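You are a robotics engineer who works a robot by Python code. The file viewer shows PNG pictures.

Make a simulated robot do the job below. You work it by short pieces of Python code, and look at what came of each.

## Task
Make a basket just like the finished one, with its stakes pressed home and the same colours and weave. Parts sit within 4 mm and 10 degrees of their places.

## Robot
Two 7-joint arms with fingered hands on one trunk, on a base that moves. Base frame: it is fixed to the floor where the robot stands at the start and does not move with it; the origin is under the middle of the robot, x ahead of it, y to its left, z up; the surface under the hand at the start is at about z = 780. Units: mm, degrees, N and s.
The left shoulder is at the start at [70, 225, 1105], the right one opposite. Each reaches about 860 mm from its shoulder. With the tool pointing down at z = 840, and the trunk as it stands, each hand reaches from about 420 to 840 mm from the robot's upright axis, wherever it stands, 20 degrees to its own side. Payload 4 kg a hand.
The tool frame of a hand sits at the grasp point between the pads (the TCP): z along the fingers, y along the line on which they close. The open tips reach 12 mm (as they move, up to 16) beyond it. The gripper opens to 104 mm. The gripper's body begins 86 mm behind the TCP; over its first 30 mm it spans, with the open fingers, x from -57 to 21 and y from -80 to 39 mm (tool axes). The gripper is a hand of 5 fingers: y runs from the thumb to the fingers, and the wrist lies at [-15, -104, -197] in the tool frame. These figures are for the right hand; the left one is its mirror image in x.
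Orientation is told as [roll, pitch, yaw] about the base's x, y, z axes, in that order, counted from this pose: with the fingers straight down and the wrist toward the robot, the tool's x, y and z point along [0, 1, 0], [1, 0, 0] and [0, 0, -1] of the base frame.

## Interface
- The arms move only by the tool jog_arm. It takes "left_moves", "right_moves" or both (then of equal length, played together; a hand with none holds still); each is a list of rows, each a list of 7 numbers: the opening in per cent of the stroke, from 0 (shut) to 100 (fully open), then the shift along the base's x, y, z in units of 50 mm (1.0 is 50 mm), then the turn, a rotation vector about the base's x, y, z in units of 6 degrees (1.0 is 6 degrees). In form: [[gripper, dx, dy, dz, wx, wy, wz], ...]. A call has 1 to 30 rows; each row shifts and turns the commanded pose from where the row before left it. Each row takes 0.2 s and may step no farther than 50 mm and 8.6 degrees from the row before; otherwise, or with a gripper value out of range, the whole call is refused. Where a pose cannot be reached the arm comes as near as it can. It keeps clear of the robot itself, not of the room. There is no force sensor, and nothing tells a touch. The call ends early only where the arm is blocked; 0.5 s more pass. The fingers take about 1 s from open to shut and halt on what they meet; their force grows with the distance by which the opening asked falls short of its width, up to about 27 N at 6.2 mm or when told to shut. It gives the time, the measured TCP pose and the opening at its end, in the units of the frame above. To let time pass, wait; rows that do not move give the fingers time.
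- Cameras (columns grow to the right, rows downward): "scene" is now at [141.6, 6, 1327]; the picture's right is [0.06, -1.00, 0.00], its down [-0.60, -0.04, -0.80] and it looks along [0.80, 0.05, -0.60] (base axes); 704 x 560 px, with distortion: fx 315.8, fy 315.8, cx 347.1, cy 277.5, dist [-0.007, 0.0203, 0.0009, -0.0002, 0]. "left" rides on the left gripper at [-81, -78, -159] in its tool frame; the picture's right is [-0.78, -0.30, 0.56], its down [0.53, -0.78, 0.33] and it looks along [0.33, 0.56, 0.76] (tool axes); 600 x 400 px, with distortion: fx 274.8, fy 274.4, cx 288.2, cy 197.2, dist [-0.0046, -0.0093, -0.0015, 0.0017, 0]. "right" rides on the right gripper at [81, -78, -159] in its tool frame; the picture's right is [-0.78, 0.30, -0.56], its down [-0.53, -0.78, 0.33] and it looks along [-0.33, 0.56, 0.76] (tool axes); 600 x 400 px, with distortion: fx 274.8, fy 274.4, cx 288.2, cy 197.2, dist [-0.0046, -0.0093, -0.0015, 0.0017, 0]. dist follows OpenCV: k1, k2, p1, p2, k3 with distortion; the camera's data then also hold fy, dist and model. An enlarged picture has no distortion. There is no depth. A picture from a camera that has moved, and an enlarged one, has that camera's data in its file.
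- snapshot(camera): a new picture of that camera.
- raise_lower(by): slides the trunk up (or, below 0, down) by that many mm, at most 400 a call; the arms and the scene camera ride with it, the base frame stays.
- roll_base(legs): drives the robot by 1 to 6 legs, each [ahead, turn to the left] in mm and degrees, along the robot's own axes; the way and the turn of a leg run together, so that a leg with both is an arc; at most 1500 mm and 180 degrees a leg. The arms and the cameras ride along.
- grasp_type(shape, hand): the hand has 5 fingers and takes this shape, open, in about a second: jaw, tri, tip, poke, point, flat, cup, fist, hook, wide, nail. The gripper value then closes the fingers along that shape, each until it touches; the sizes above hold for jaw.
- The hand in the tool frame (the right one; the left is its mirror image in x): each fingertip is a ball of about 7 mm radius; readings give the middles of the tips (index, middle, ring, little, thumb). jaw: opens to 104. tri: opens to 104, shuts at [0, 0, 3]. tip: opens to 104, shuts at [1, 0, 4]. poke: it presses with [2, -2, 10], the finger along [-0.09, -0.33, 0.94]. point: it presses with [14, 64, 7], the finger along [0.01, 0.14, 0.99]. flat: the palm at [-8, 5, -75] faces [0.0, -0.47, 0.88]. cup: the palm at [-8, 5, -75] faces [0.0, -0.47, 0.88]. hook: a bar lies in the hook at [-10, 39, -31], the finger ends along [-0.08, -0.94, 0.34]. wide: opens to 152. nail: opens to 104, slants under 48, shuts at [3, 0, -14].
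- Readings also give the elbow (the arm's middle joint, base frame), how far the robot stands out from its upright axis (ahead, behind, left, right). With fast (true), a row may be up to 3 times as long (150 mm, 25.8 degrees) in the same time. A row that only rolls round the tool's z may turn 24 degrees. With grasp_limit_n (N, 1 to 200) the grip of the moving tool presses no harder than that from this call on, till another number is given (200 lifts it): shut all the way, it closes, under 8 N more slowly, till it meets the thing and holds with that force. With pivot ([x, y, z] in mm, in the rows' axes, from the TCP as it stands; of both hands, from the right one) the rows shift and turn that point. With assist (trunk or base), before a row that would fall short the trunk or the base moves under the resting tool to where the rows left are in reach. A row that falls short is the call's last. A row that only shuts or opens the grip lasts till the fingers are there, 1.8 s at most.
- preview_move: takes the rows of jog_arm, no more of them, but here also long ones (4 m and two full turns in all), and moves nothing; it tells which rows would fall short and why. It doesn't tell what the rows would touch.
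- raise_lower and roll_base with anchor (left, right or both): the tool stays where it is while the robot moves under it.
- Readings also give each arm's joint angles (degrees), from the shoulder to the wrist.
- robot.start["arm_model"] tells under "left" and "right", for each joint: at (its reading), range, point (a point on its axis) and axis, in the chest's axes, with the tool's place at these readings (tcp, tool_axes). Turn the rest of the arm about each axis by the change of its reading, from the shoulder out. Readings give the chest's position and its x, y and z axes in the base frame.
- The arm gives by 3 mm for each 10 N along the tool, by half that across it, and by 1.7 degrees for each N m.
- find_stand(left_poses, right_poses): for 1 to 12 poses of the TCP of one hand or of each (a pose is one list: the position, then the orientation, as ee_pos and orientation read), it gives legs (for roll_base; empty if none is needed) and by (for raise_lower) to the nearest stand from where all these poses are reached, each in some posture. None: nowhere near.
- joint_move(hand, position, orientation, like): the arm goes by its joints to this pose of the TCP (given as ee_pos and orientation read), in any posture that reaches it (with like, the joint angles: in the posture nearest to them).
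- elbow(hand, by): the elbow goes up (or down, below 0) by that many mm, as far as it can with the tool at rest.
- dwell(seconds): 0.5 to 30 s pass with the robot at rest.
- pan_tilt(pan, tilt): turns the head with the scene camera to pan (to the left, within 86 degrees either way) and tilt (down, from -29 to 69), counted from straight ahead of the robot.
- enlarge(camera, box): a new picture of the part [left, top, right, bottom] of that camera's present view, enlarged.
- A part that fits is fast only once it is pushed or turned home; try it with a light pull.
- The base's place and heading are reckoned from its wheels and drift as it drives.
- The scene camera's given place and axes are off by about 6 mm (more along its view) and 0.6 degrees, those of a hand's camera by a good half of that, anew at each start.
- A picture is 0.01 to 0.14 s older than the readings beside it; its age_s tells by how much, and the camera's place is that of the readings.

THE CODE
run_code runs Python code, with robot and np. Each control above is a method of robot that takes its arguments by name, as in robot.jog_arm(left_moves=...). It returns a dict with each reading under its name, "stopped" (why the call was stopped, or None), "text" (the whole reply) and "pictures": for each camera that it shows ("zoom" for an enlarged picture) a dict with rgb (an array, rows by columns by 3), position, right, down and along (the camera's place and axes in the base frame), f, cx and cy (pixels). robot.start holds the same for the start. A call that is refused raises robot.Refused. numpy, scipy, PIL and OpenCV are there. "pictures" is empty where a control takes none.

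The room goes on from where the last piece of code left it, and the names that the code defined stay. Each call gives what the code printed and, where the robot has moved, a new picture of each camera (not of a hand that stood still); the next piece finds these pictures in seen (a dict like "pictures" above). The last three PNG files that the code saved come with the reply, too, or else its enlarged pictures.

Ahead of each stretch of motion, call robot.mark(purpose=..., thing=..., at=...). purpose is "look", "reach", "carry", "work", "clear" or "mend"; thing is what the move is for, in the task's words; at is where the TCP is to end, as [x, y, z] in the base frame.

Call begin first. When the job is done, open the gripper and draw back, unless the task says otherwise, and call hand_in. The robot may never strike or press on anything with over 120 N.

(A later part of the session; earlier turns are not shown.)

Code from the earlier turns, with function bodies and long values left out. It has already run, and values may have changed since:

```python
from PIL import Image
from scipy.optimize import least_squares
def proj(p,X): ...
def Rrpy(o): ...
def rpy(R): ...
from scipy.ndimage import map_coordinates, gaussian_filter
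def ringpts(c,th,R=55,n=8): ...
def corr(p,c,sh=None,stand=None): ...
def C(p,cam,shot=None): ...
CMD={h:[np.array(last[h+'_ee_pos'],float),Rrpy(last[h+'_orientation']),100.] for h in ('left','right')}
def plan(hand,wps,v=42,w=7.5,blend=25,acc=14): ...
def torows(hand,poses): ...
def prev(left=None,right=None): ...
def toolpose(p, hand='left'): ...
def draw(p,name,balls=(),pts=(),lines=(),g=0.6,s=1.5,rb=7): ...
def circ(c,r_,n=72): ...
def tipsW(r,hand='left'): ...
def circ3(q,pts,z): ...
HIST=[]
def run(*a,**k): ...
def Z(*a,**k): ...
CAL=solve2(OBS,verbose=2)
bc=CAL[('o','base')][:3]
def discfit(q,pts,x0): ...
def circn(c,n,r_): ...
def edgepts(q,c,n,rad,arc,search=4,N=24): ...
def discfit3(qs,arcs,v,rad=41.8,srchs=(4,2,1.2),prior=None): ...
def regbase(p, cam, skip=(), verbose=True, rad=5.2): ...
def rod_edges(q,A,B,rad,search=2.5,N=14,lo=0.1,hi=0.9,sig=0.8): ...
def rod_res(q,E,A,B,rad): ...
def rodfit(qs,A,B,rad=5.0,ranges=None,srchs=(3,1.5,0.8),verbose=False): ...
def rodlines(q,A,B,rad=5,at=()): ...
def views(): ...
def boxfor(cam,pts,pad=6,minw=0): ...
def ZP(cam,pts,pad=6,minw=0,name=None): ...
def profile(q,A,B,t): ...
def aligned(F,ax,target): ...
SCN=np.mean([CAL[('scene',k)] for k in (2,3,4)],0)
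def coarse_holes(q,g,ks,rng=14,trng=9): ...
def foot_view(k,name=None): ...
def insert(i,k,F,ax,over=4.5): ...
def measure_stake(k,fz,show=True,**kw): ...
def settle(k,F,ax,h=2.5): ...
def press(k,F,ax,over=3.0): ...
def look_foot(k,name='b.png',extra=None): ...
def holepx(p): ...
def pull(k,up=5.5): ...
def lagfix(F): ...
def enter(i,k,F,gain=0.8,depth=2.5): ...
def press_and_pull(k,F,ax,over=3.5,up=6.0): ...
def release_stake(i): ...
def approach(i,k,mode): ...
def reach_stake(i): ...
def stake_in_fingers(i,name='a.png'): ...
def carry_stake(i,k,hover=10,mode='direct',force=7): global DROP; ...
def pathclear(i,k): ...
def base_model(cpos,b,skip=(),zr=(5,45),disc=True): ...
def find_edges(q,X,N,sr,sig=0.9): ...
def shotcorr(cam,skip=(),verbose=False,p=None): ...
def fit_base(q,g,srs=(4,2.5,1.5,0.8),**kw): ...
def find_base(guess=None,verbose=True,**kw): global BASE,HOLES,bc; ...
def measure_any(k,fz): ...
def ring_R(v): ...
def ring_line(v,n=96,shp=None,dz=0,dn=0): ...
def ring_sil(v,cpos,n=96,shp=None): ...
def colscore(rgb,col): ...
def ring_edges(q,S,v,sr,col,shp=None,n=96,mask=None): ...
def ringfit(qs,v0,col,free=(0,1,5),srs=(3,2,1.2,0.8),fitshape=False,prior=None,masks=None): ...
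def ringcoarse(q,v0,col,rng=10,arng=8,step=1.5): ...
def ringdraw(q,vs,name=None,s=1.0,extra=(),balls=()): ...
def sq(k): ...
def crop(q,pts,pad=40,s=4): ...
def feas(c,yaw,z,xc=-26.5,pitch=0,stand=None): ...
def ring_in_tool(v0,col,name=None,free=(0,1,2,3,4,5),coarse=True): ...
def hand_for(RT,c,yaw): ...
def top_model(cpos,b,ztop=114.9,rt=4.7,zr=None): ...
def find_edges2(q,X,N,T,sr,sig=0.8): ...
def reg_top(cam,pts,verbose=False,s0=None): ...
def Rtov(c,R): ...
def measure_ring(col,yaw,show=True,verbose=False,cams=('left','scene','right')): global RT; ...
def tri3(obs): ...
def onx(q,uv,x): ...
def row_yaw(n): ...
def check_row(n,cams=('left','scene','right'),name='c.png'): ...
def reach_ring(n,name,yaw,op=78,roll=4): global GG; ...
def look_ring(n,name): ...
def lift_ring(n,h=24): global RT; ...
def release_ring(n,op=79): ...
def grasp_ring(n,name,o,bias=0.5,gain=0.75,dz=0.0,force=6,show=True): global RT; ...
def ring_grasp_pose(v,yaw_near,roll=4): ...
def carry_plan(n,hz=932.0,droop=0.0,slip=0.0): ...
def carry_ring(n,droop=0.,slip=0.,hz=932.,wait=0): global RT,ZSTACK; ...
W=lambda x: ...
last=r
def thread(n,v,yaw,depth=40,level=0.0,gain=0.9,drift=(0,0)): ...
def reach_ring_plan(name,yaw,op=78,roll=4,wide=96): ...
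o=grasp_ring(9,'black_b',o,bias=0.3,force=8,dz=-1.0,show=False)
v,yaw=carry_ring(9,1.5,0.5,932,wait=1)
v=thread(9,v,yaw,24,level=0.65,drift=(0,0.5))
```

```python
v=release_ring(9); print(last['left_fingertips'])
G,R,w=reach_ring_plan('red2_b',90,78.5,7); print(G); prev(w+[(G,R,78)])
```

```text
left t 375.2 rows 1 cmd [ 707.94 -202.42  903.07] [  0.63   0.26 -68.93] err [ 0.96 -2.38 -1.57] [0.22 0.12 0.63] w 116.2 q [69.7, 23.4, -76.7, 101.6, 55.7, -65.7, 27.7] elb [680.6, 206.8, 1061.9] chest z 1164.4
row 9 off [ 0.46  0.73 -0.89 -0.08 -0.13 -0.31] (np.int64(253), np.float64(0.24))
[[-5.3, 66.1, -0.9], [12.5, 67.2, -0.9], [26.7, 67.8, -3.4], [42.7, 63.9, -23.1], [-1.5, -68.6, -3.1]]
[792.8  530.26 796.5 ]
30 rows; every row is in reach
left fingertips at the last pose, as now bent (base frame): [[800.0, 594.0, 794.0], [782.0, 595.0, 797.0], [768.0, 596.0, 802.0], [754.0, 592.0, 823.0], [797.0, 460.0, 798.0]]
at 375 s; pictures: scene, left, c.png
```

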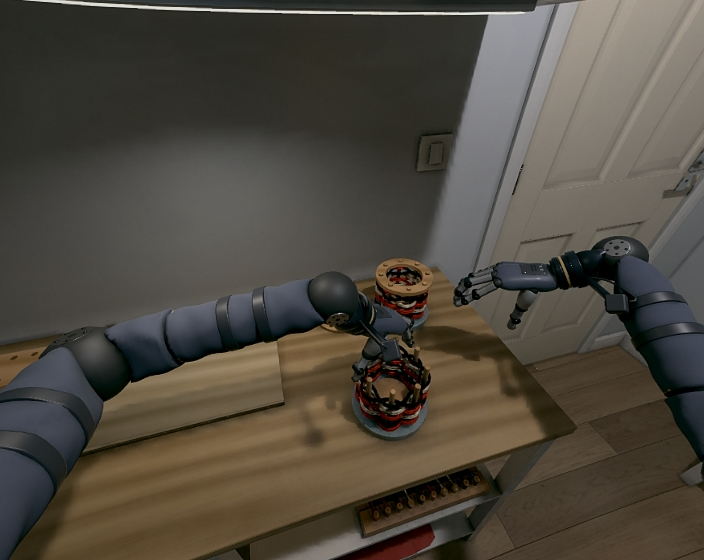

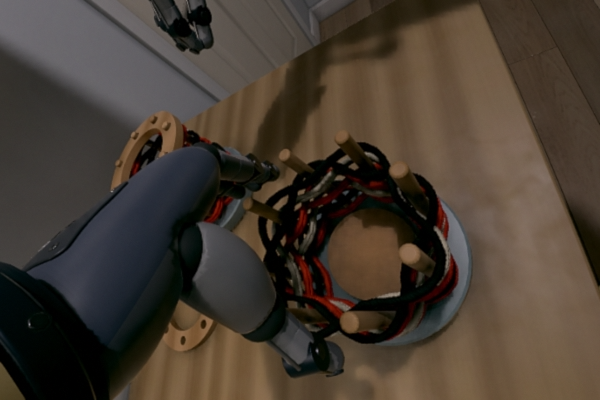

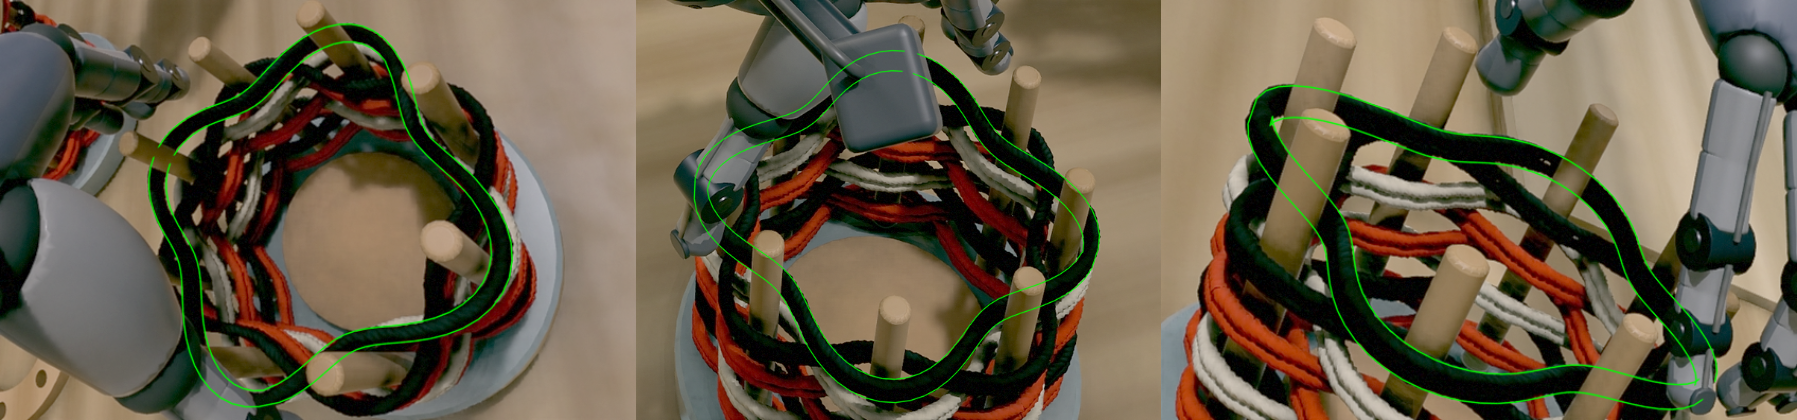

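```python
o=reach_ring(10,'red2_b',90,78.5,7)
```

```text
left t 381.6 rows 29 cmd [792.8  530.26 815.5 ] [ 7.    0.   89.87] err [ 0.5  -2.26 -0.4 ] [-0.1  -0.3   0.33] w 120.3 q [48.3, 82.6, -71.1, 80.1, 55.4, -85.9, 112.1] elb [523.6, 481.5, 1135.1] chest z 1168.3
[[-5.8, 66.1, -1.8], [11.6, 66.7, -0.7], [26.7, 67.8, -3.4], [43.2, 64.6, -25.6], [0.4, -67.0, -2.7]]
base [ 683.97 -214.25  -24.91] inliers (np.int64(59), 96, np.float64(0.095)) moved [  3.27 -21.75 -11.76]
world [819.74 529.69 793.     0.     0.    44.91] (np.int64(150), np.float64(0.27)) tool [-26.84   2.2   18.85]
world [820.02 529.12 794.27  -0.26  -0.01  44.87] (np.int64(176), np.float64(0.16)) tool [-26.97   1.62  17.56]
tcp [795.31 527.4  814.87] [ 6.72  0.15 90.35]
TCP z by camera 814.9 by ring 813.6 reading 815.1
at 382 s; pictures: scene, left, b.png
```

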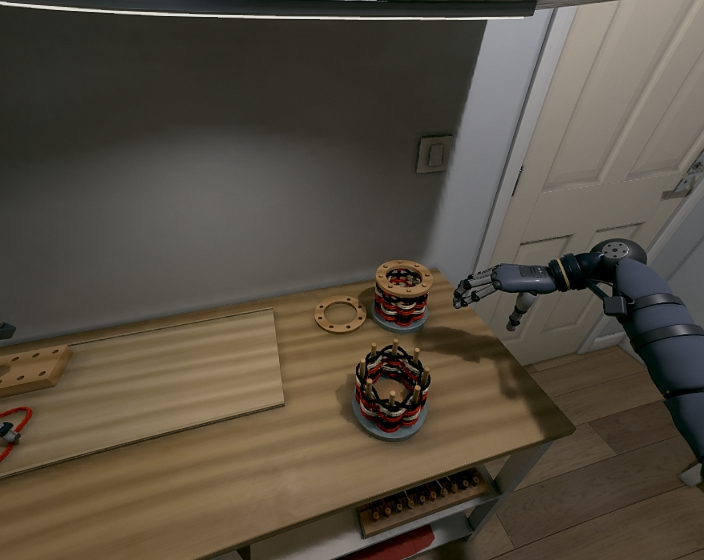

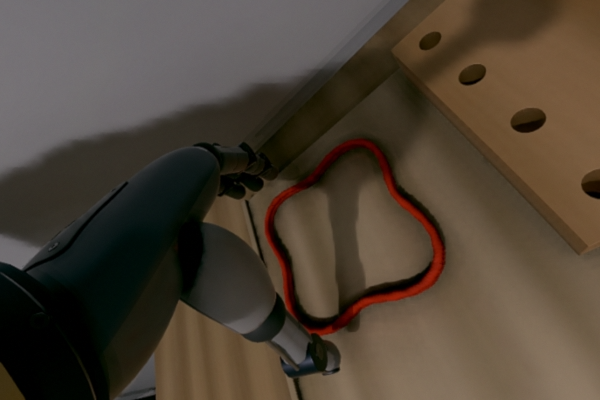

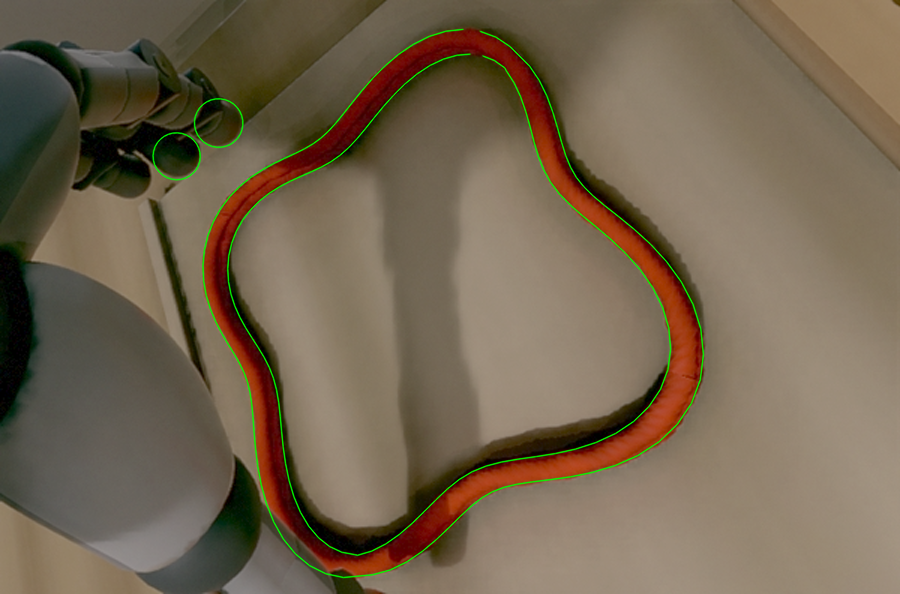

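```python
GG[2]=797.4
o=grasp_ring(10,'red2_b',o,bias=0.3,gain=0.85,force=7,dz=-0.8,show=False)
```

```text
shift [-2.06  1.5 ]
left t 382.6 rows 4 cmd [790.74 531.77 797.64] [ 7.    0.   89.87] err [ 0.96 -1.97 -1.24] [-0.1  -0.3   0.33] w 120.3 q [46.6, 81.4, -71.8, 78.4, 55.1, -83.5, 113.1] elb [524.9, 479.4, 1127.4] chest z 1168.3
[[-5.8, 66.1, -1.8], [11.6, 66.7, -0.7], [26.7, 67.8, -3.4], [43.2, 64.6, -25.6], [0.4, -67.0, -2.7]]
left t 383.7 rows 1 cmd [790.74 531.77 796.84] [ 7.    0.   89.87] err [ 1.56 -2.57 -0.34] [ 0.1  -0.1   0.43] w 109.7 q [46.6, 81.4, -71.8, 78.6, 54.9, -83.7, 113.2] elb [524.9, 479.4, 1127.4] chest z 1168.3
[[-5.8, 63.1, -0.3], [10.5, 63.1, 2.3], [26.8, 56.7, 1.4], [43.2, 53.4, -18.4], [0.0, -59.5, 1.4]]
[796.21 795.59 798.43 820.05 795.01]
world [819.28 531.75 793.     0.     0.    44.66] (np.int64(95), np.float64(0.24)) tool [-26.46   2.62   1.25]
world [819.51 531.09 794.68  -0.25   0.26  44.41] (np.int64(140), np.float64(0.2)) tool [-26.48   1.96  -0.45]
tcp [793.17 528.97 797.35] [ 6.77 -0.07 90.35]
at 384 s; pictures: scene, left, b.png
```

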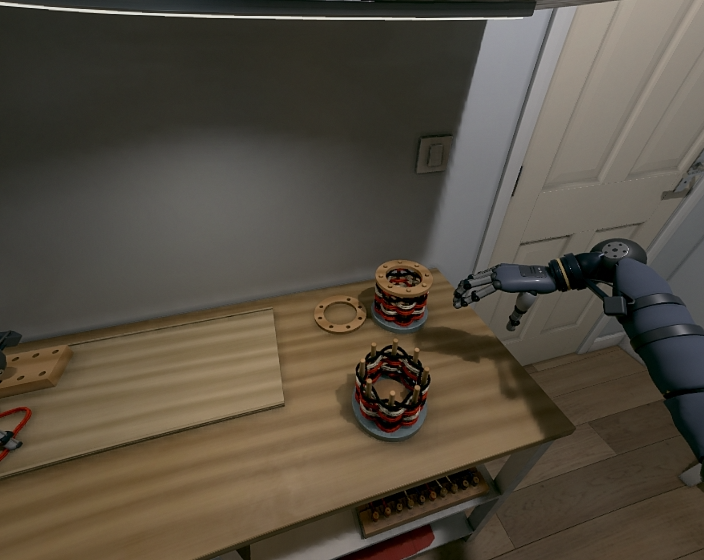

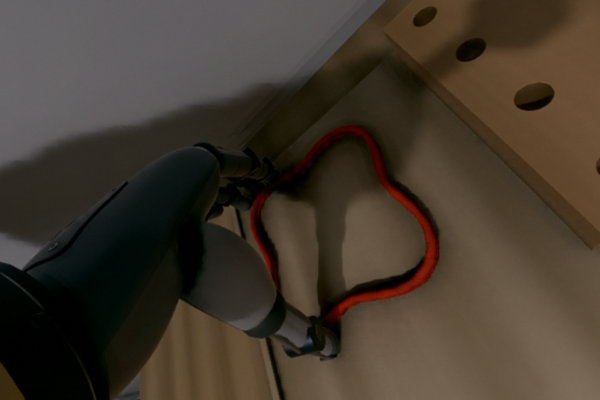

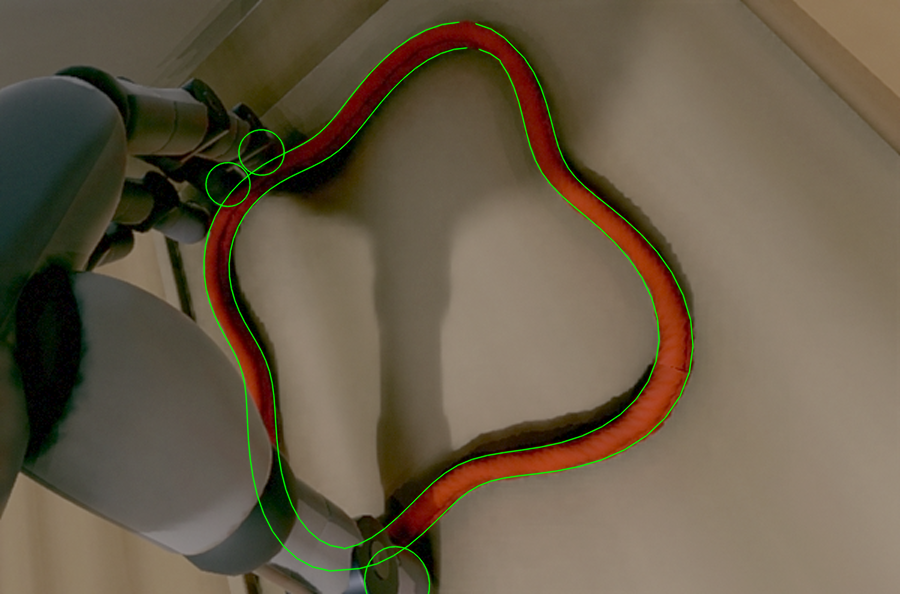

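```python
RT=(o[3].T@((o[0][:3]+o[1][:3])/2-o[2])+[0.3,0,0.3], o[3].T@ring_R(o[0]))
w,Gp,Rp,_=carry_plan(10,934,3.5,1.0); print(Gp,rpy(Rp),len(w)); t=robot.preview_move(left_moves=torows('left',w))['text']; print(t)
assert 'every row is in reach' in t
v,yaw=carry_ring(10,3.5,1.0,934)
```

```text
[ 690.89 -188.24  939.78] [  3.27  -0.07 -24.22] 26
every row is in reach
left fingertips at the last pose, as now bent (base frame): [[748.0, -221.0, 938.0], [755.0, -205.0, 937.0], [756.0, -188.0, 939.0], [759.0, -173.0, 958.0], [638.0, -166.0, 937.0]]
left t 389.4 rows 26 cmd [ 690.89 -188.24  939.78] [  3.27  -0.07 -24.22] err [ 2.11 -2.86 -3.78] [0.08 0.37 0.72] w 102.1 q [72.7, 13.7, -78.3, 107.7, 38.5, -99.9, 77.9] elb [685.3, 147.7, 1076.5] chest z 1168.4
[[-6.6, 62.2, -0.1], [10.4, 61.5, 2.3], [26.8, 56.7, 1.4], [42.9, 53.9, -17.0], [0.6, -62.7, 0.8]]
left corr [-0.81 -0.53 -1.66  0.11 -0.58 -0.06] inl 93 of 136 0.17
scene corr [-0.34  0.23 -0.53  0.01 -0.04 -0.04] inl 92 of 136 0.12
[-1.88 -0.34 14.61  2.04 -1.36  0.15] (np.int64(120), np.float64(0.25))
[-1.87 -0.11 15.03  1.54 -0.52  0.14] (np.int64(132), np.float64(0.14))
ring - target [-1.92 -0.16 15.06  1.69 -0.63  0.12] (np.int64(237), np.float64(0.21)) in tool [-25.9   -0.72   2.1 ]
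at 389 s; pictures: scene, left, a.png
```

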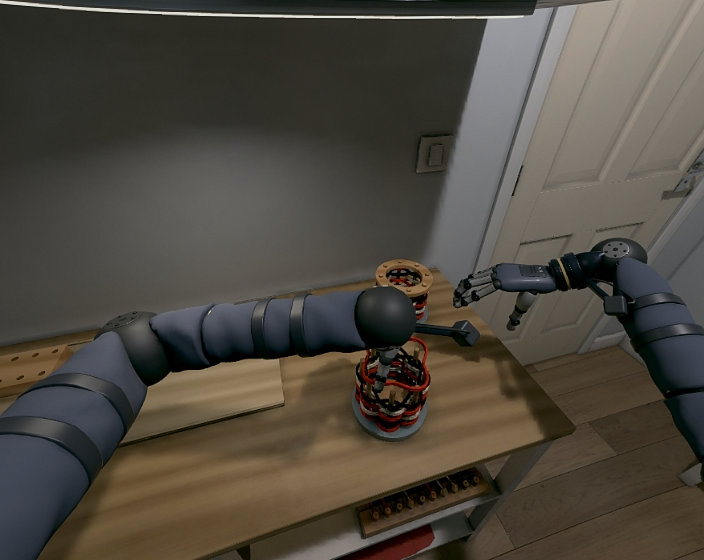

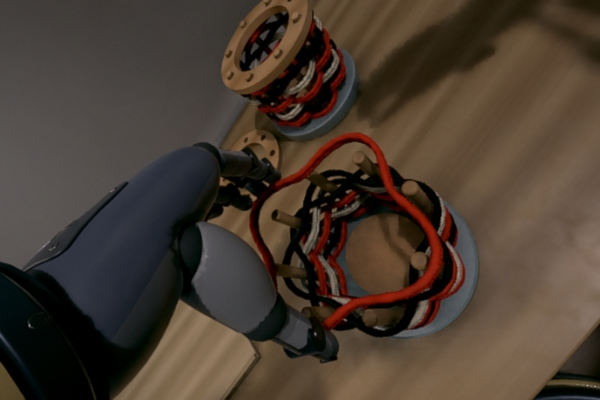

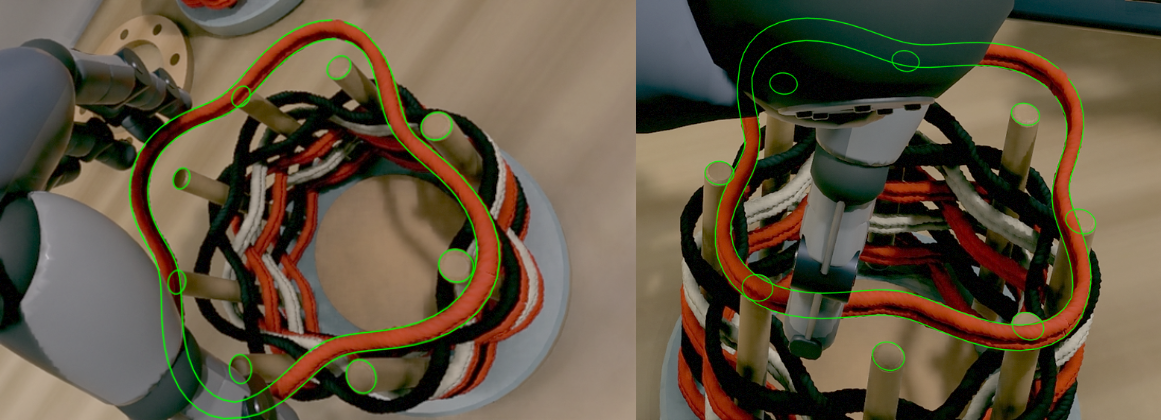

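```python
v=thread(10,v,yaw,17.5,level=0.0,drift=(0.2,0.2))
```

```text
left t 391.0 rows 6 cmd [ 693.1  -188.34  907.22] [  3.27  -0.07 -24.34] err [ 1.8  -3.46 -2.82] [0.04 0.27 0.44] w 107.4 q [69.7, 14.5, -80.6, 106.5, 35.0, -96.4, 77.8] elb [679.1, 153.6, 1057.8] chest z 1168.4
[[-5.8, 62.3, 0.3], [11.0, 62.1, 2.8], [26.8, 55.5, 1.2], [42.9, 53.9, -17.0], [0.6, -62.7, 0.8]]
ring - target [  0.65   0.25 -19.44   0.99  -0.71  -0.51] (np.int64(291), np.float64(0.27)) in tool [-24.78  -0.38   5.06]
at 391 s; pictures: scene, left, a.png
```

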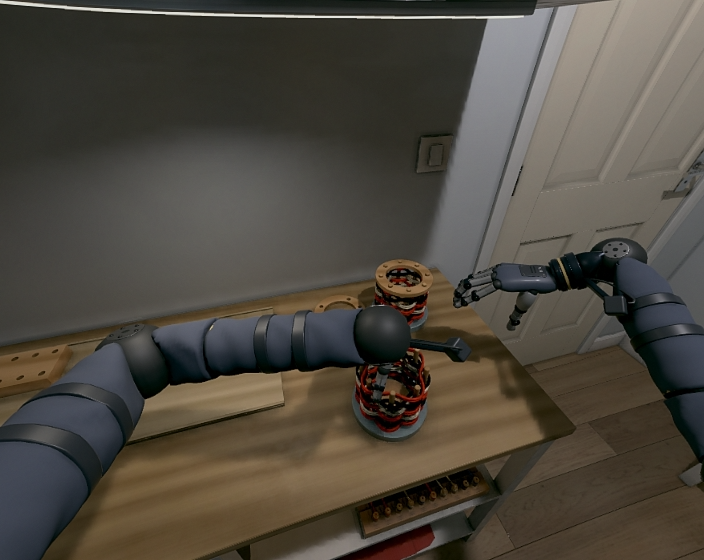

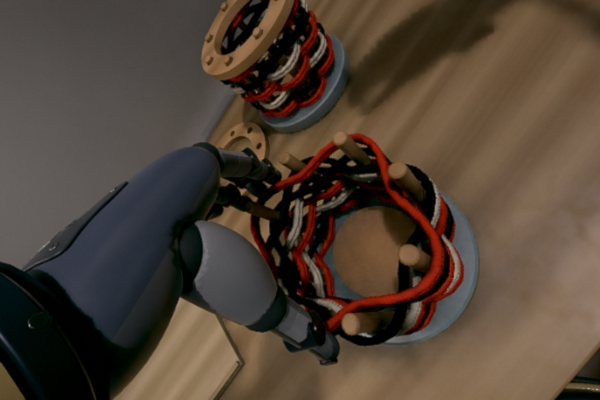

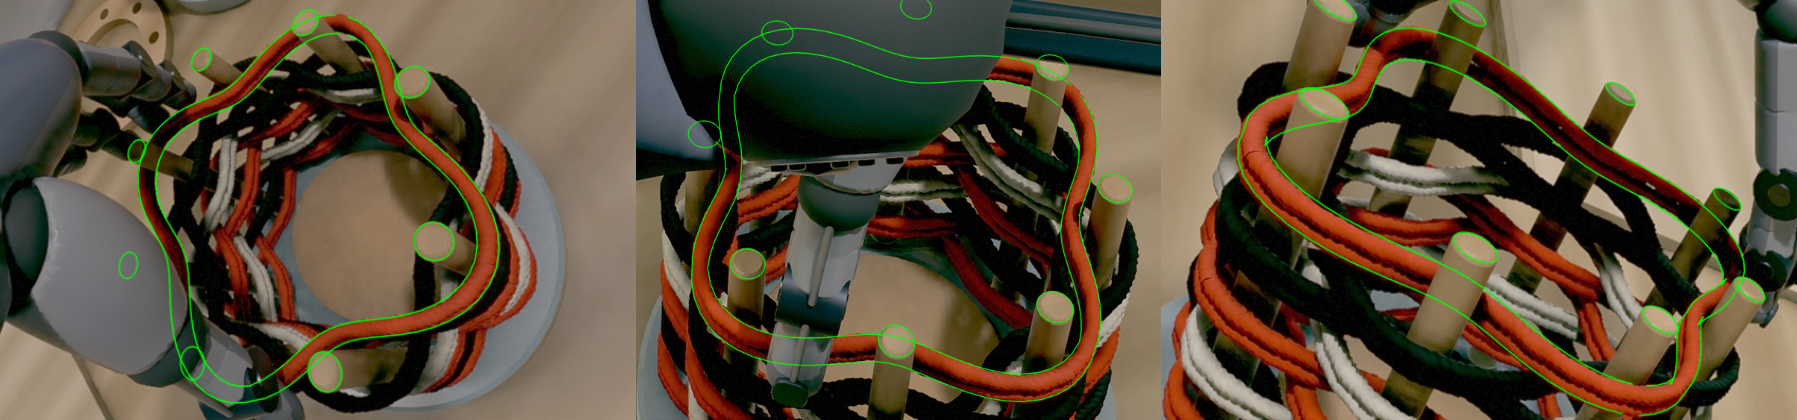

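```python
v=release_ring(10); ZSTACK=100
RIM=np.array([964.0,-184.5,790.,0,0,6.5])
psi=RIM[5]+22.5-45; Rg=Rrpy([0,0,psi]); Gr=np.r_[RIM[:2],0]-57*np.r_[Rg[:2,1],0]+[0,0,791]
print(psi,Gr); p=CMD['left'][0]
w=plan('left',[(np.r_[p[:2],945],None,None,24),(np.r_[p[:2]+[70,10],960],None,None,44),(Gr+[-25,0,150],Rg,None,44),(Gr+[0,0,65],None,None,30)],blend=22); prev(w); prev(w+[(Gr,Rg,36)])
```

```text
left t 392.5 rows 1 cmd [ 693.1  -188.34  907.22] [  3.27  -0.07 -24.34] err [ 1.8  -3.46 -2.52] [0.   0.18 0.44] w 122.4 q [69.7, 14.5, -80.6, 106.5, 35.0, -96.4, 77.8] elb [679.1, 153.6, 1057.8] chest z 1168.4
row 10 off [ 0.38  0.67 -0.65 -0.28  0.22 -0.56] (np.int64(290), np.float64(0.26))
-16.0 [ 909.21 -168.79  791.  ]
12 rows; every row is in reach
left fingertips at the last pose, as now bent (base frame): [[973.0, -194.0, 856.0], [978.0, -178.0, 854.0], [983.0, -163.0, 858.0], [983.0, -147.0, 877.0], [846.0, -153.0, 858.0]]
13 rows; every row is in reach
left fingertips at the last pose, as now bent (base frame): [[973.0, -194.0, 791.0], [978.0, -178.0, 789.0], [983.0, -163.0, 793.0], [983.0, -147.0, 812.0], [846.0, -153.0, 793.0]]
at 393 s; pictures: scene, left, c.png
```

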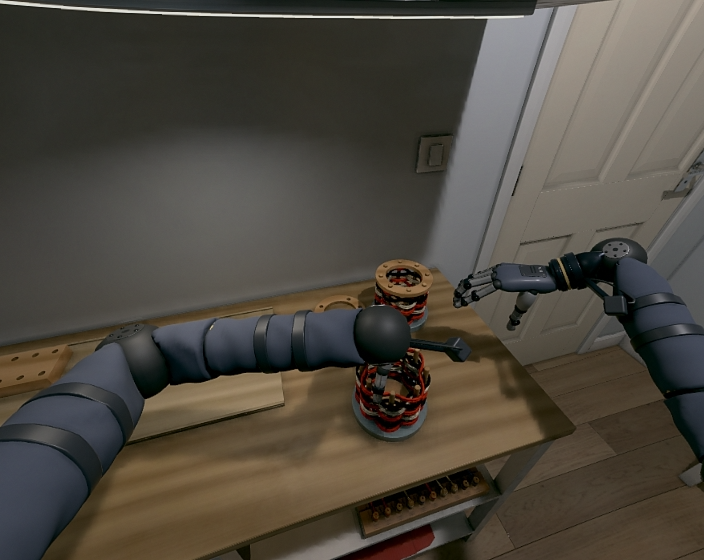

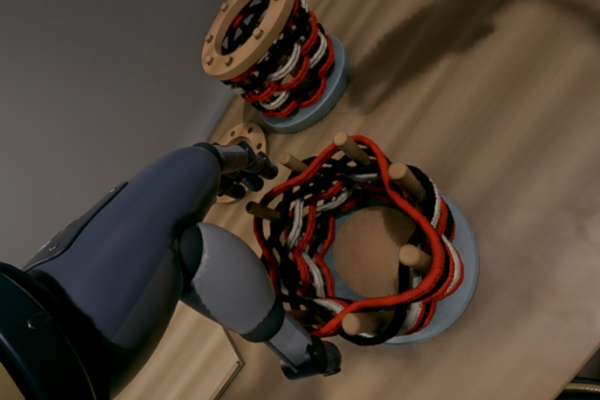

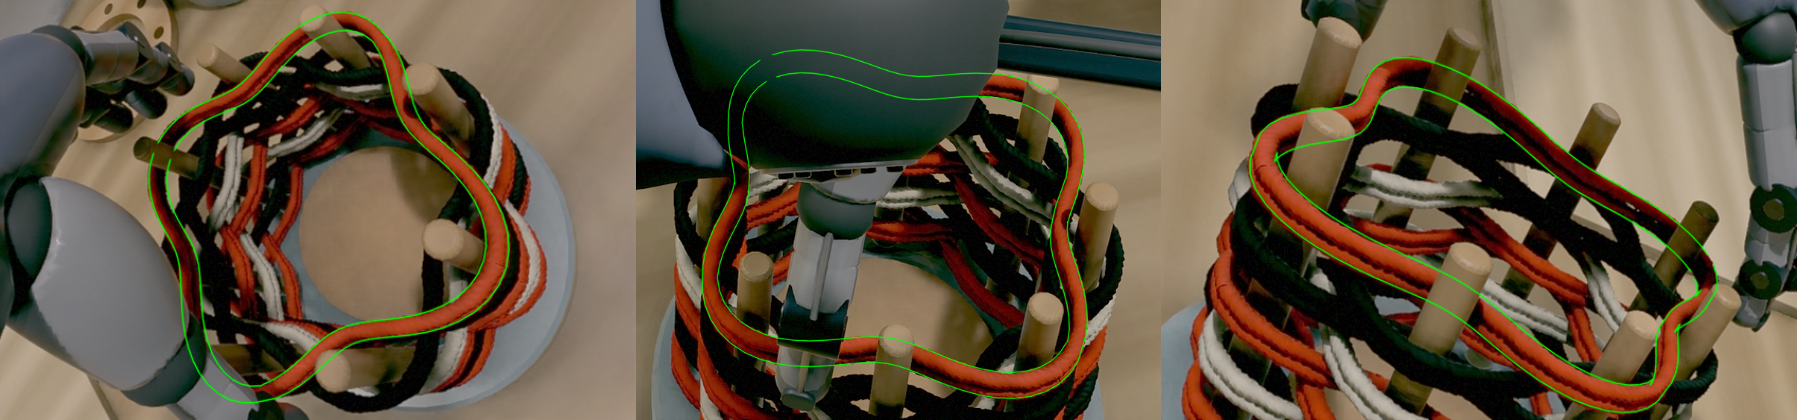

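```python
robot.mark(purpose='reach',thing='rim',at=Gr.tolist())
run(w,grasp_limit_n=200)
r=robot.grasp_type(shape='tri',hand='left'); CMD['left'][2]=100; last=r; HIST.append(r)
r=run(plan('left',[(Gr+[0,0,20],Rg,38,16)])); print(r['left_fingertips'])
pts=np.vstack([circ(RIM[:3],75,16),tipsW(last)[[0,1,4]]])
pl=ZP('left',pts,6); pr=ZP('right',pts,6); ps=ZP('scene',pts,6)
Image.fromarray(np.hstack([draw(C(pl,'left'),None,lines=[circ(h,5.75) for h in ringpts(RIM[:3],RIM[5],58)],s=1.4),draw(C(pr,'right'),None,lines=[circ(h,5.75) for h in ringpts(RIM[:3],RIM[5],58)],s=1.4)])).save('a.png'); draw(corr(ps,CAL['scene'],SCN),'b.png',s=1)
_=ZP('right',np.vstack([circ(bc-[0,0,22],78,12),circ(bc+[0,0,116],70,12)]),4,0,'c.png')
```

```text
left t 395.3 rows 12 cmd [ 909.21 -168.79  856.  ] [  0.   0. -16.] err [ 2.19 -2.21 -2.4 ] [-0.14  0.25  0.7 ] w 121.0 q [70.2, 14.2, -75.9, 64.9, 38.3, -68.0, 58.4] elb [677.0, 150.8, 1061.6] chest z 1166.0
left t 397.6 rows 4 cmd [ 909.21 -168.79  811.  ] [  0.   0. -16.] err [ 2.19 -1.31 -0.6 ] [-0.14  0.25  0.7 ] w 43.7 q [66.4, 12.9, -76.7, 61.2, 35.4, -63.5, 59.1] elb [671.2, 145.8, 1041.6] chest z 1166.0
[[-9.3, 28.4, 3.5], [9.3, 28.1, 4.1], [25.4, -7.0, -55.2], [36.2, -9.4, -61.8], [-0.3, -30.7, 3.7]]
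at 398 s; pictures: scene, left, a.png, b.png, c.png
```

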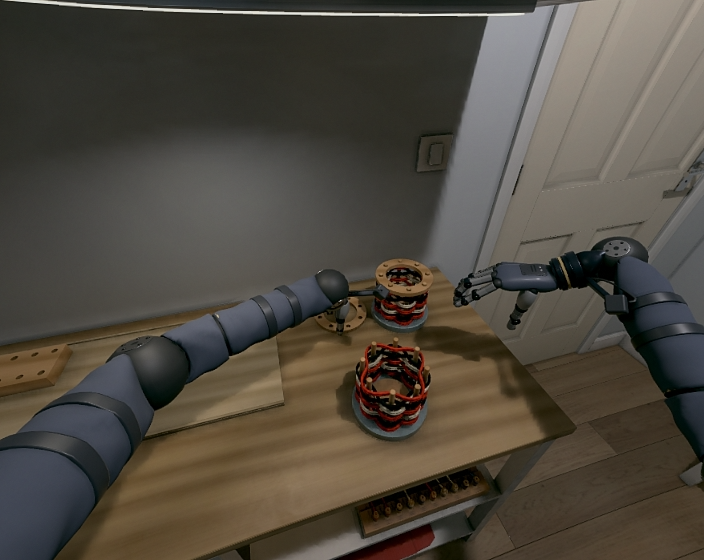

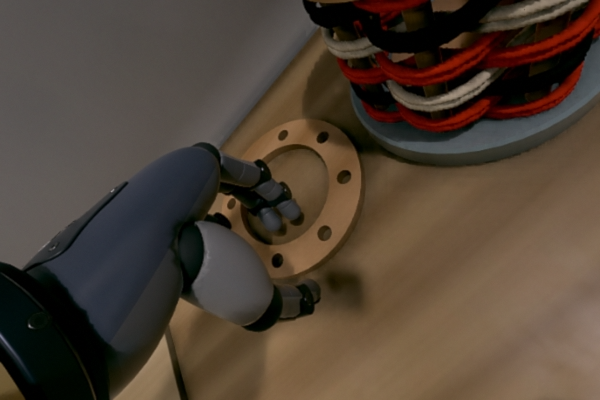

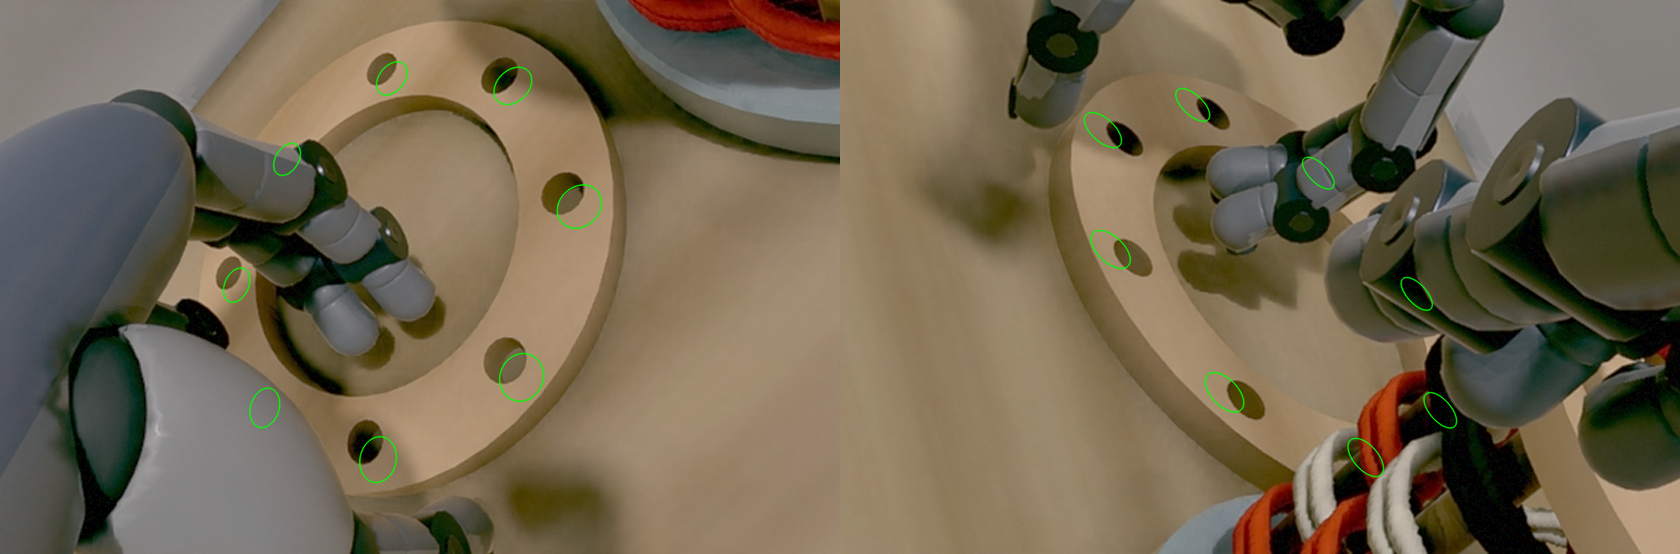

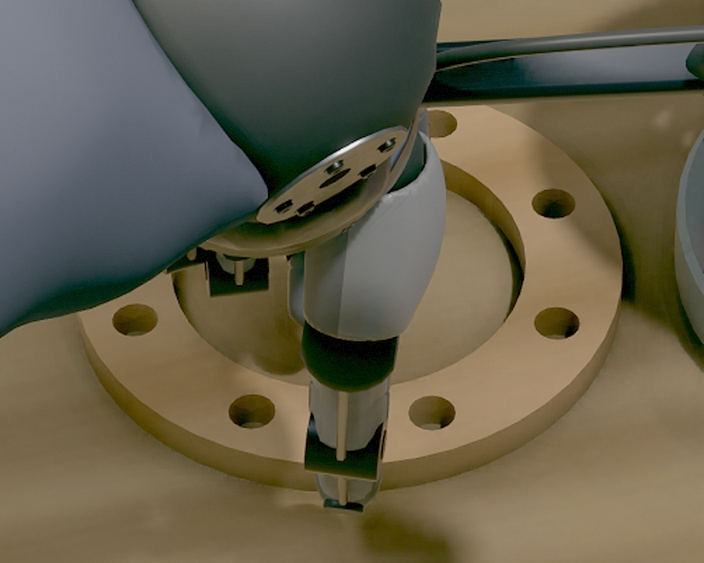

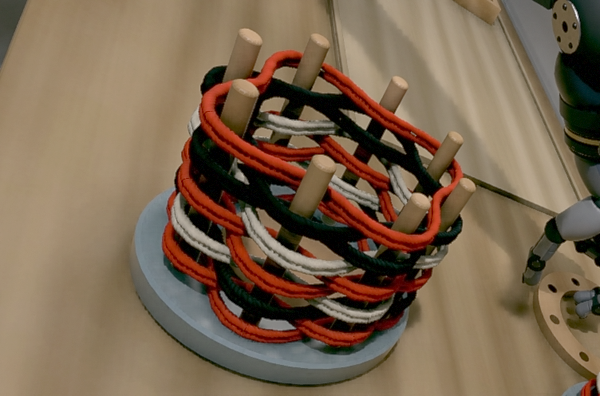

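```python
RS=np.array([71.,46.,5.75,10.])
def rim_model(v,cpos,rs=None,n=40):
    rs=RS if rs is None else rs; R=ring_R(v); c=R.T@(cpos-v[:3]); X=[];N=[];T=[];K=[]
    a=np.linspace(0,2*np.pi,n,endpoint=False); u=np.stack([np.cos(a),np.sin(a),0*a],1); t=np.stack([-u[:,1],u[:,0],0*a],1)
    for j,(r_,sg) in enumerate(((rs[0],1),(rs[1],-1))):
        X.append(r_*u); N.append(sg*u); T.append(t); K+=[j]*n
    a=np.linspace(0,2*np.pi,12,endpoint=False); u=np.stack([np.cos(a),np.sin(a),0*a],1); t=np.stack([-u[:,1],u[:,0],0*a],1)
    for k,h in enumerate(ringpts([0,0,0],0,58.02)):
        if k: X.append(h+rs[2]*u); N.append(-u); T.append(t); K+=[2]*12
    return np.vstack(X)@R.T+v[:3],np.vstack(N)@R.T,np.vstack(T)@R.T,np.array(K)
def rimfit(qs,v0,free=(0,1,5),srs=(2.5,1.5,1.0,0.7),fitshape=False,prior=None):
    v=np.array(v0,float); v00=v.copy(); free=list(free); rs=RS.copy()
    for sr in srs:
        Es=[]
        for q in qs:
            X,N,T,K=rim_model(v,q['position'],rs); d=X-q['position']; d/=np.linalg.norm(d,axis=1)[:,None]; m=np.cross(T,d); m/=np.linalg.norm(m,axis=1)[:,None]
            Es.append(find_edges2(q,X,m,T,sr))
        def f(x):
            w=v.copy(); w[free]=x[:len(free)]; s=np.r_[x[len(free):],10] if fitshape else rs
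            out=[((proj(q,rim_model(w,q['position'],s)[0])-e)*n).sum(1)[ok] for q,(e,n,ok,_) in zip(qs,Es)]
            if prior is not None: out.append(0.15*(w-v00)/np.array(prior))
            return np.concatenate(out)
        so=least_squares(f,np.r_[v[free],rs[:3] if fitshape else []],loss='cauchy',f_scale=max(0.12,sr/6)); v[free]=so.x[:len(free)]
        if fitshape: rs=np.r_[so.x[len(free):],10]
    res=np.abs(so.fun); return v,(res<0.25).sum(),np.median(res).round(2),rs
def rimcoarse(q,v0,rng=10,arng=6):
    im=gaussian_filter(np.sqrt(q['rgb'].astype(float).sum(2)),1.2); a=np.linspace(0,2*np.pi,8,endpoint=False); u=np.stack([np.cos(a),np.sin(a),0*a],1); best=(-1e9,)
    D=np.array([(x,y,0) for x in np.arange(-rng,rng+.1,1.) for y in np.arange(-rng,rng+.1,1.)])
    for dt in np.arange(-arng,arng+.1,1.):
        v=np.array(v0,float); v[5]+=dt; Cs=ringpts([0,0,0],0,58.02)[1:]@ring_R(v).T+v[:3]; val=[]
        for rr in (4.6,7.0):
            uv=proj(q,(D[:,None,None]+Cs[None,:,None]+u*rr).reshape(-1,3)); val.append(map_coordinates(im,uv.T[::-1],order=1,mode='nearest').reshape(len(D),-1))
        sc=np.clip(val[1]-val[0],-1,2.0).sum(1); j=sc.argmax()
        if sc[j]>best[0]: v[:3]+=D[j]; best=(sc[j],v)
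    return best[1]
def rimlines(v): 
    R=ring_R(v); return [circ(c,r_)@R.T+v[:3] for c,r_ in [([0,0,0],RS[0]),([0,0,0],RS[1])]+[(h,RS[2]) for h in ringpts([0,0,0],0,58.02)]]
ql=C(pl,'left'); qs_=corr(ps,CAL['scene'],SCN); qr=C(pr,'right')
for q in (ql,qs_,qr):
    v0=rimcoarse(q,RIM); print(v0,rimfit([q],v0),rimfit([q],v0,fitshape=True)[3])
vl=rimfit([ql],rimcoarse(ql,RIM))[0]; print(rimfit([ql],vl,free=range(6))); tp,tR=toolpose(pl); print(tp,rpy(tR),tR.T@(vl[:3]-tp))
_=draw(ql,'a.png',lines=rimlines(vl),s=1.6,balls=[tp+tR@t for t in np.array(last['left_fingertips'])[[0,1,4]]])
```

```text
[ 970.  -184.5  790.     0.     0.     6.5] (array([ 970.37, -184.26,  790.  ,    0.  ,    0.  ,    6.34]), np.int64(129), np.float64(0.13), array([71.  , 46.  ,  5.75, 10.  ])) [71.07 45.86  5.66 10.  ]
[ 970.  -184.5  790.     0.     0.     5.5] (array([ 969.73, -184.32,  790.  ,    0.  ,    0.  ,    6.36]), np.int64(124), np.float64(0.06), array([71.  , 46.  ,  5.75, 10.  ])) [70.94 45.9   5.74 10.  ]
[ 970.  -186.5  790.     0.     0.     4.5] (array([ 970.76, -185.64,  790.  ,    0.  ,    0.  ,    6.27]), np.int64(95), np.float64(0.12), array([71.  , 46.  ,  5.75, 10.  ])) [71.03 45.9   5.6  10.  ]
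(array([ 970.41, -184.24,  789.91,   -0.11,   -0.01,    6.3 ]), np.int64(128), np.float64(0.11), array([71.  , 46.  ,  5.75, 10.  ]))
[ 911.96 -170.05  809.63] [ -0.31   0.32 -15.23] [ 1.75 60.2  19.28]
at 398 s; pictures: a.png
```

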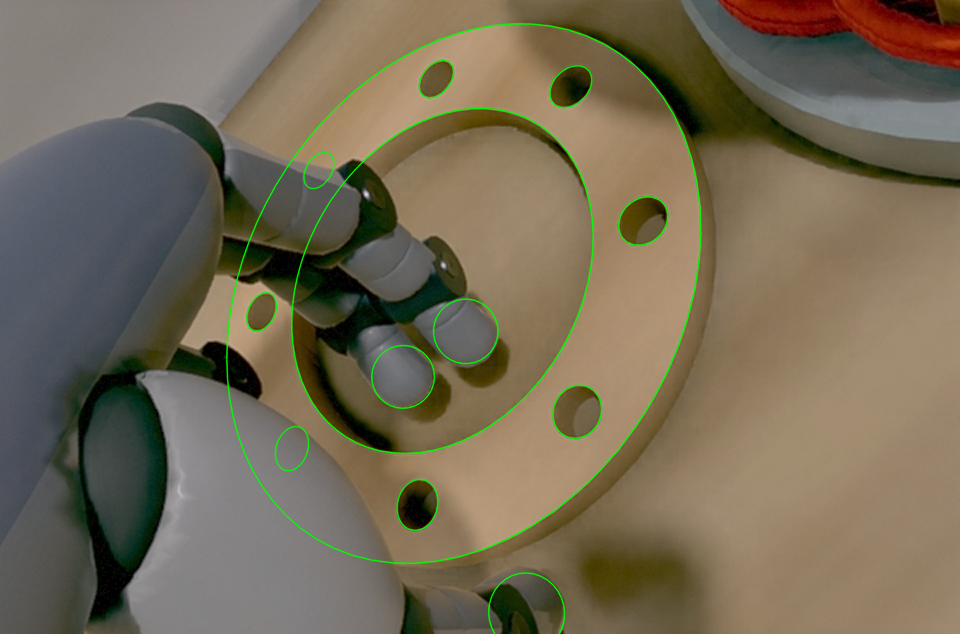

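```python
RS=np.array([71.,45.9,5.72,10.]); RIM=np.array([970.2,-184.3,790,0,0,6.35])
Rg=Rrpy([0.2,-0.2,RIM[5]-22.5-0.7]); d=0.9*(tR@[1.75+0.9*0,3.0,0])[:2]
# the yaw correction of 0.85 degrees swings the aim of the rim's centre by 0.85 mm
d=d+0.85*tR[:2,0]
Gd=np.r_[CMD['left'][0][:2]+d,792.2]; print(d)
r=run([(Gd+[0,0,h],Rg,38) for h in (12,5,1.2,0)]); print(r['left_fingertips'])
r=run([(Gd,Rg,0)],grasp_limit_n=20); print(r['left_fingertips'],tipsW(r)[:,2])
def rim_in_tool(v0,name='a.png',free=range(6)):
    global RTm
    p=ZP('left',circ(v0[:3],76,16),6); q=C(p,'left'); tp,tR=toolpose(p); o=rimfit([q],rimcoarse(q,v0,6,7)); o=rimfit([q],o[0],free=free)
    RTm=(tR.T@(o[0][:3]-tp),tR.T@ring_R(o[0])); print('rim',o[:3],'in tool',RTm[0],'tcp',tp,rpy(tR))
    draw(q,name,lines=rimlines(o[0]),s=1.5); return o[0]
vl=rim_in_tool(RIM)
_=ZP('right',np.vstack([circ(RIM[:3],75,16),tipsW(last)[[0,1,4]]]),6,0,'b.png')
```

```text
[3.24 1.63]
left t 398.8 rows 4 cmd [ 912.45 -167.16  792.2 ] [  0.2   -0.2  -16.85] err [ 3.05 -3.94 -0.7 ] [-0.42  0.33  0.65] w 39.9 q [65.1, 12.2, -76.9, 58.5, 34.8, -60.3, 57.7] elb [667.0, 144.4, 1031.4] chest z 1166.1
[[-7.5, 26.7, 3.5], [8.9, 26.7, 4.0], [25.4, -7.0, -55.2], [36.0, -8.4, -62.1], [-0.1, -27.4, 2.6]]
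left t 399.9 rows 1 cmd [ 912.45 -167.16  792.2 ] [  0.2   -0.2  -16.85] err [ 2.95 -4.14 -0.8 ] [-0.39  0.43  0.55] w 23.8 q [65.1, 12.1, -76.9, 58.5, 34.9, -60.3, 57.6] elb [666.0, 142.3, 1032.2] chest z 1166.0
[[-9.1, 17.2, 4.6], [8.5, 15.4, 4.1], [25.4, -7.0, -55.2], [36.0, -8.4, -62.1], [-0.6, -22.6, 2.7]] [786.82 787.23 846.48 853.33 788.74]
rim (array([ 970.53, -184.41,  790.66,   -0.01,   -0.1 ,    6.11]), np.int64(118), np.float64(0.09)) in tool [ 1.65 55.88  1.63] tcp [ 916.42 -170.35  792.44] [ -0.33   0.15 -16.25]
at 400 s; pictures: scene, left, a.png, b.png
```

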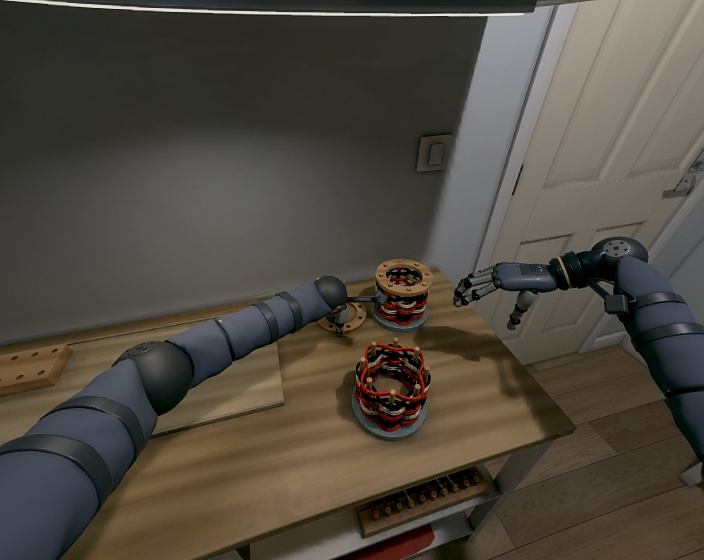

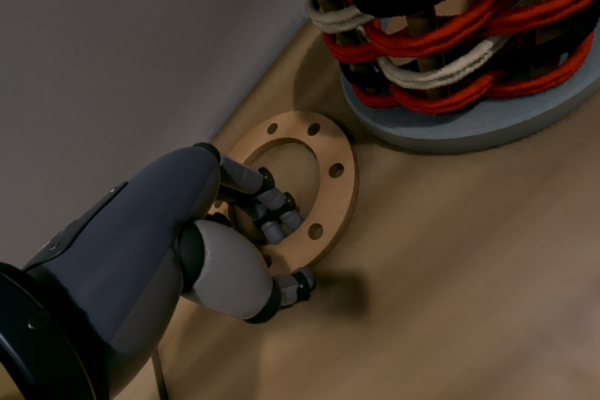

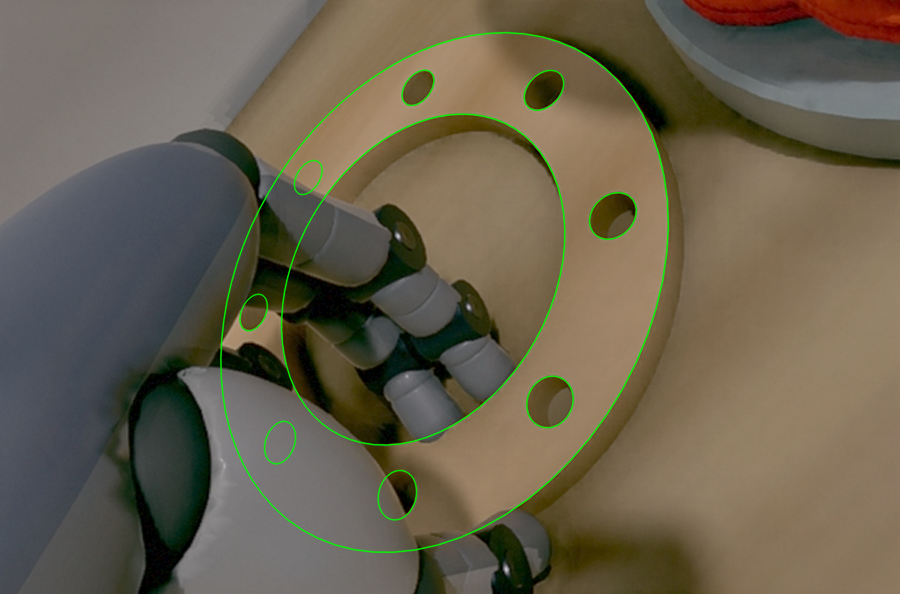

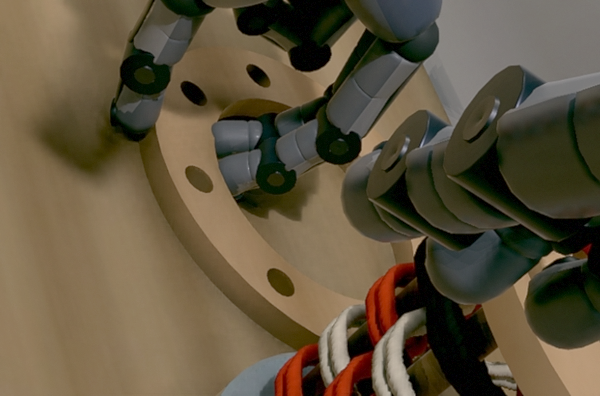

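```python
robot.mark(purpose='carry',thing='rim',at=[646.0,-172.0,913.0])
p=CMD['left'][0].copy(); R=CMD['left'][1]; r=run([(p+[-0.03*z,0.1*z,z],R,0) for z in (5,15,25)]); print(r['left_fingertips'])
tp=np.array(last['left_ee_pos']); tR=Rrpy(last['left_orientation']); vl=rim_in_tool(Rtov(tp+tR@RTm[0],tR@RTm[1]))
_=ZP('right',np.vstack([circ(vl[:3],75,16),tipsW(last)[[0,1,4]]]),6,0,'b.png')
```

```text
left t 401.0 rows 3 cmd [ 911.7  -164.66  817.2 ] [  0.2   -0.2  -16.85] err [ 2.3  -2.44  0.  ] [-0.24  0.59  0.65] w 19.6 q [67.2, 14.1, -77.2, 62.4, 36.8, -63.2, 58.0] elb [672.9, 154.3, 1042.6] chest z 1166.8
[[-8.1, 14.9, 4.1], [8.5, 15.4, 4.1], [25.0, -5.9, -63.7], [36.7, -7.7, -68.7], [0.0, -18.5, 2.9]]
rim (array([ 966.74, -184.24,  813.17,    1.92,    1.31,    2.09]), np.int64(70), np.float64(0.19)) in tool [-1.33 57.05  2.21] tcp [ 912.39 -166.9   815.81] [ -0.35   0.45 -16.34]
at 401 s; pictures: scene, left, a.png, b.png
```

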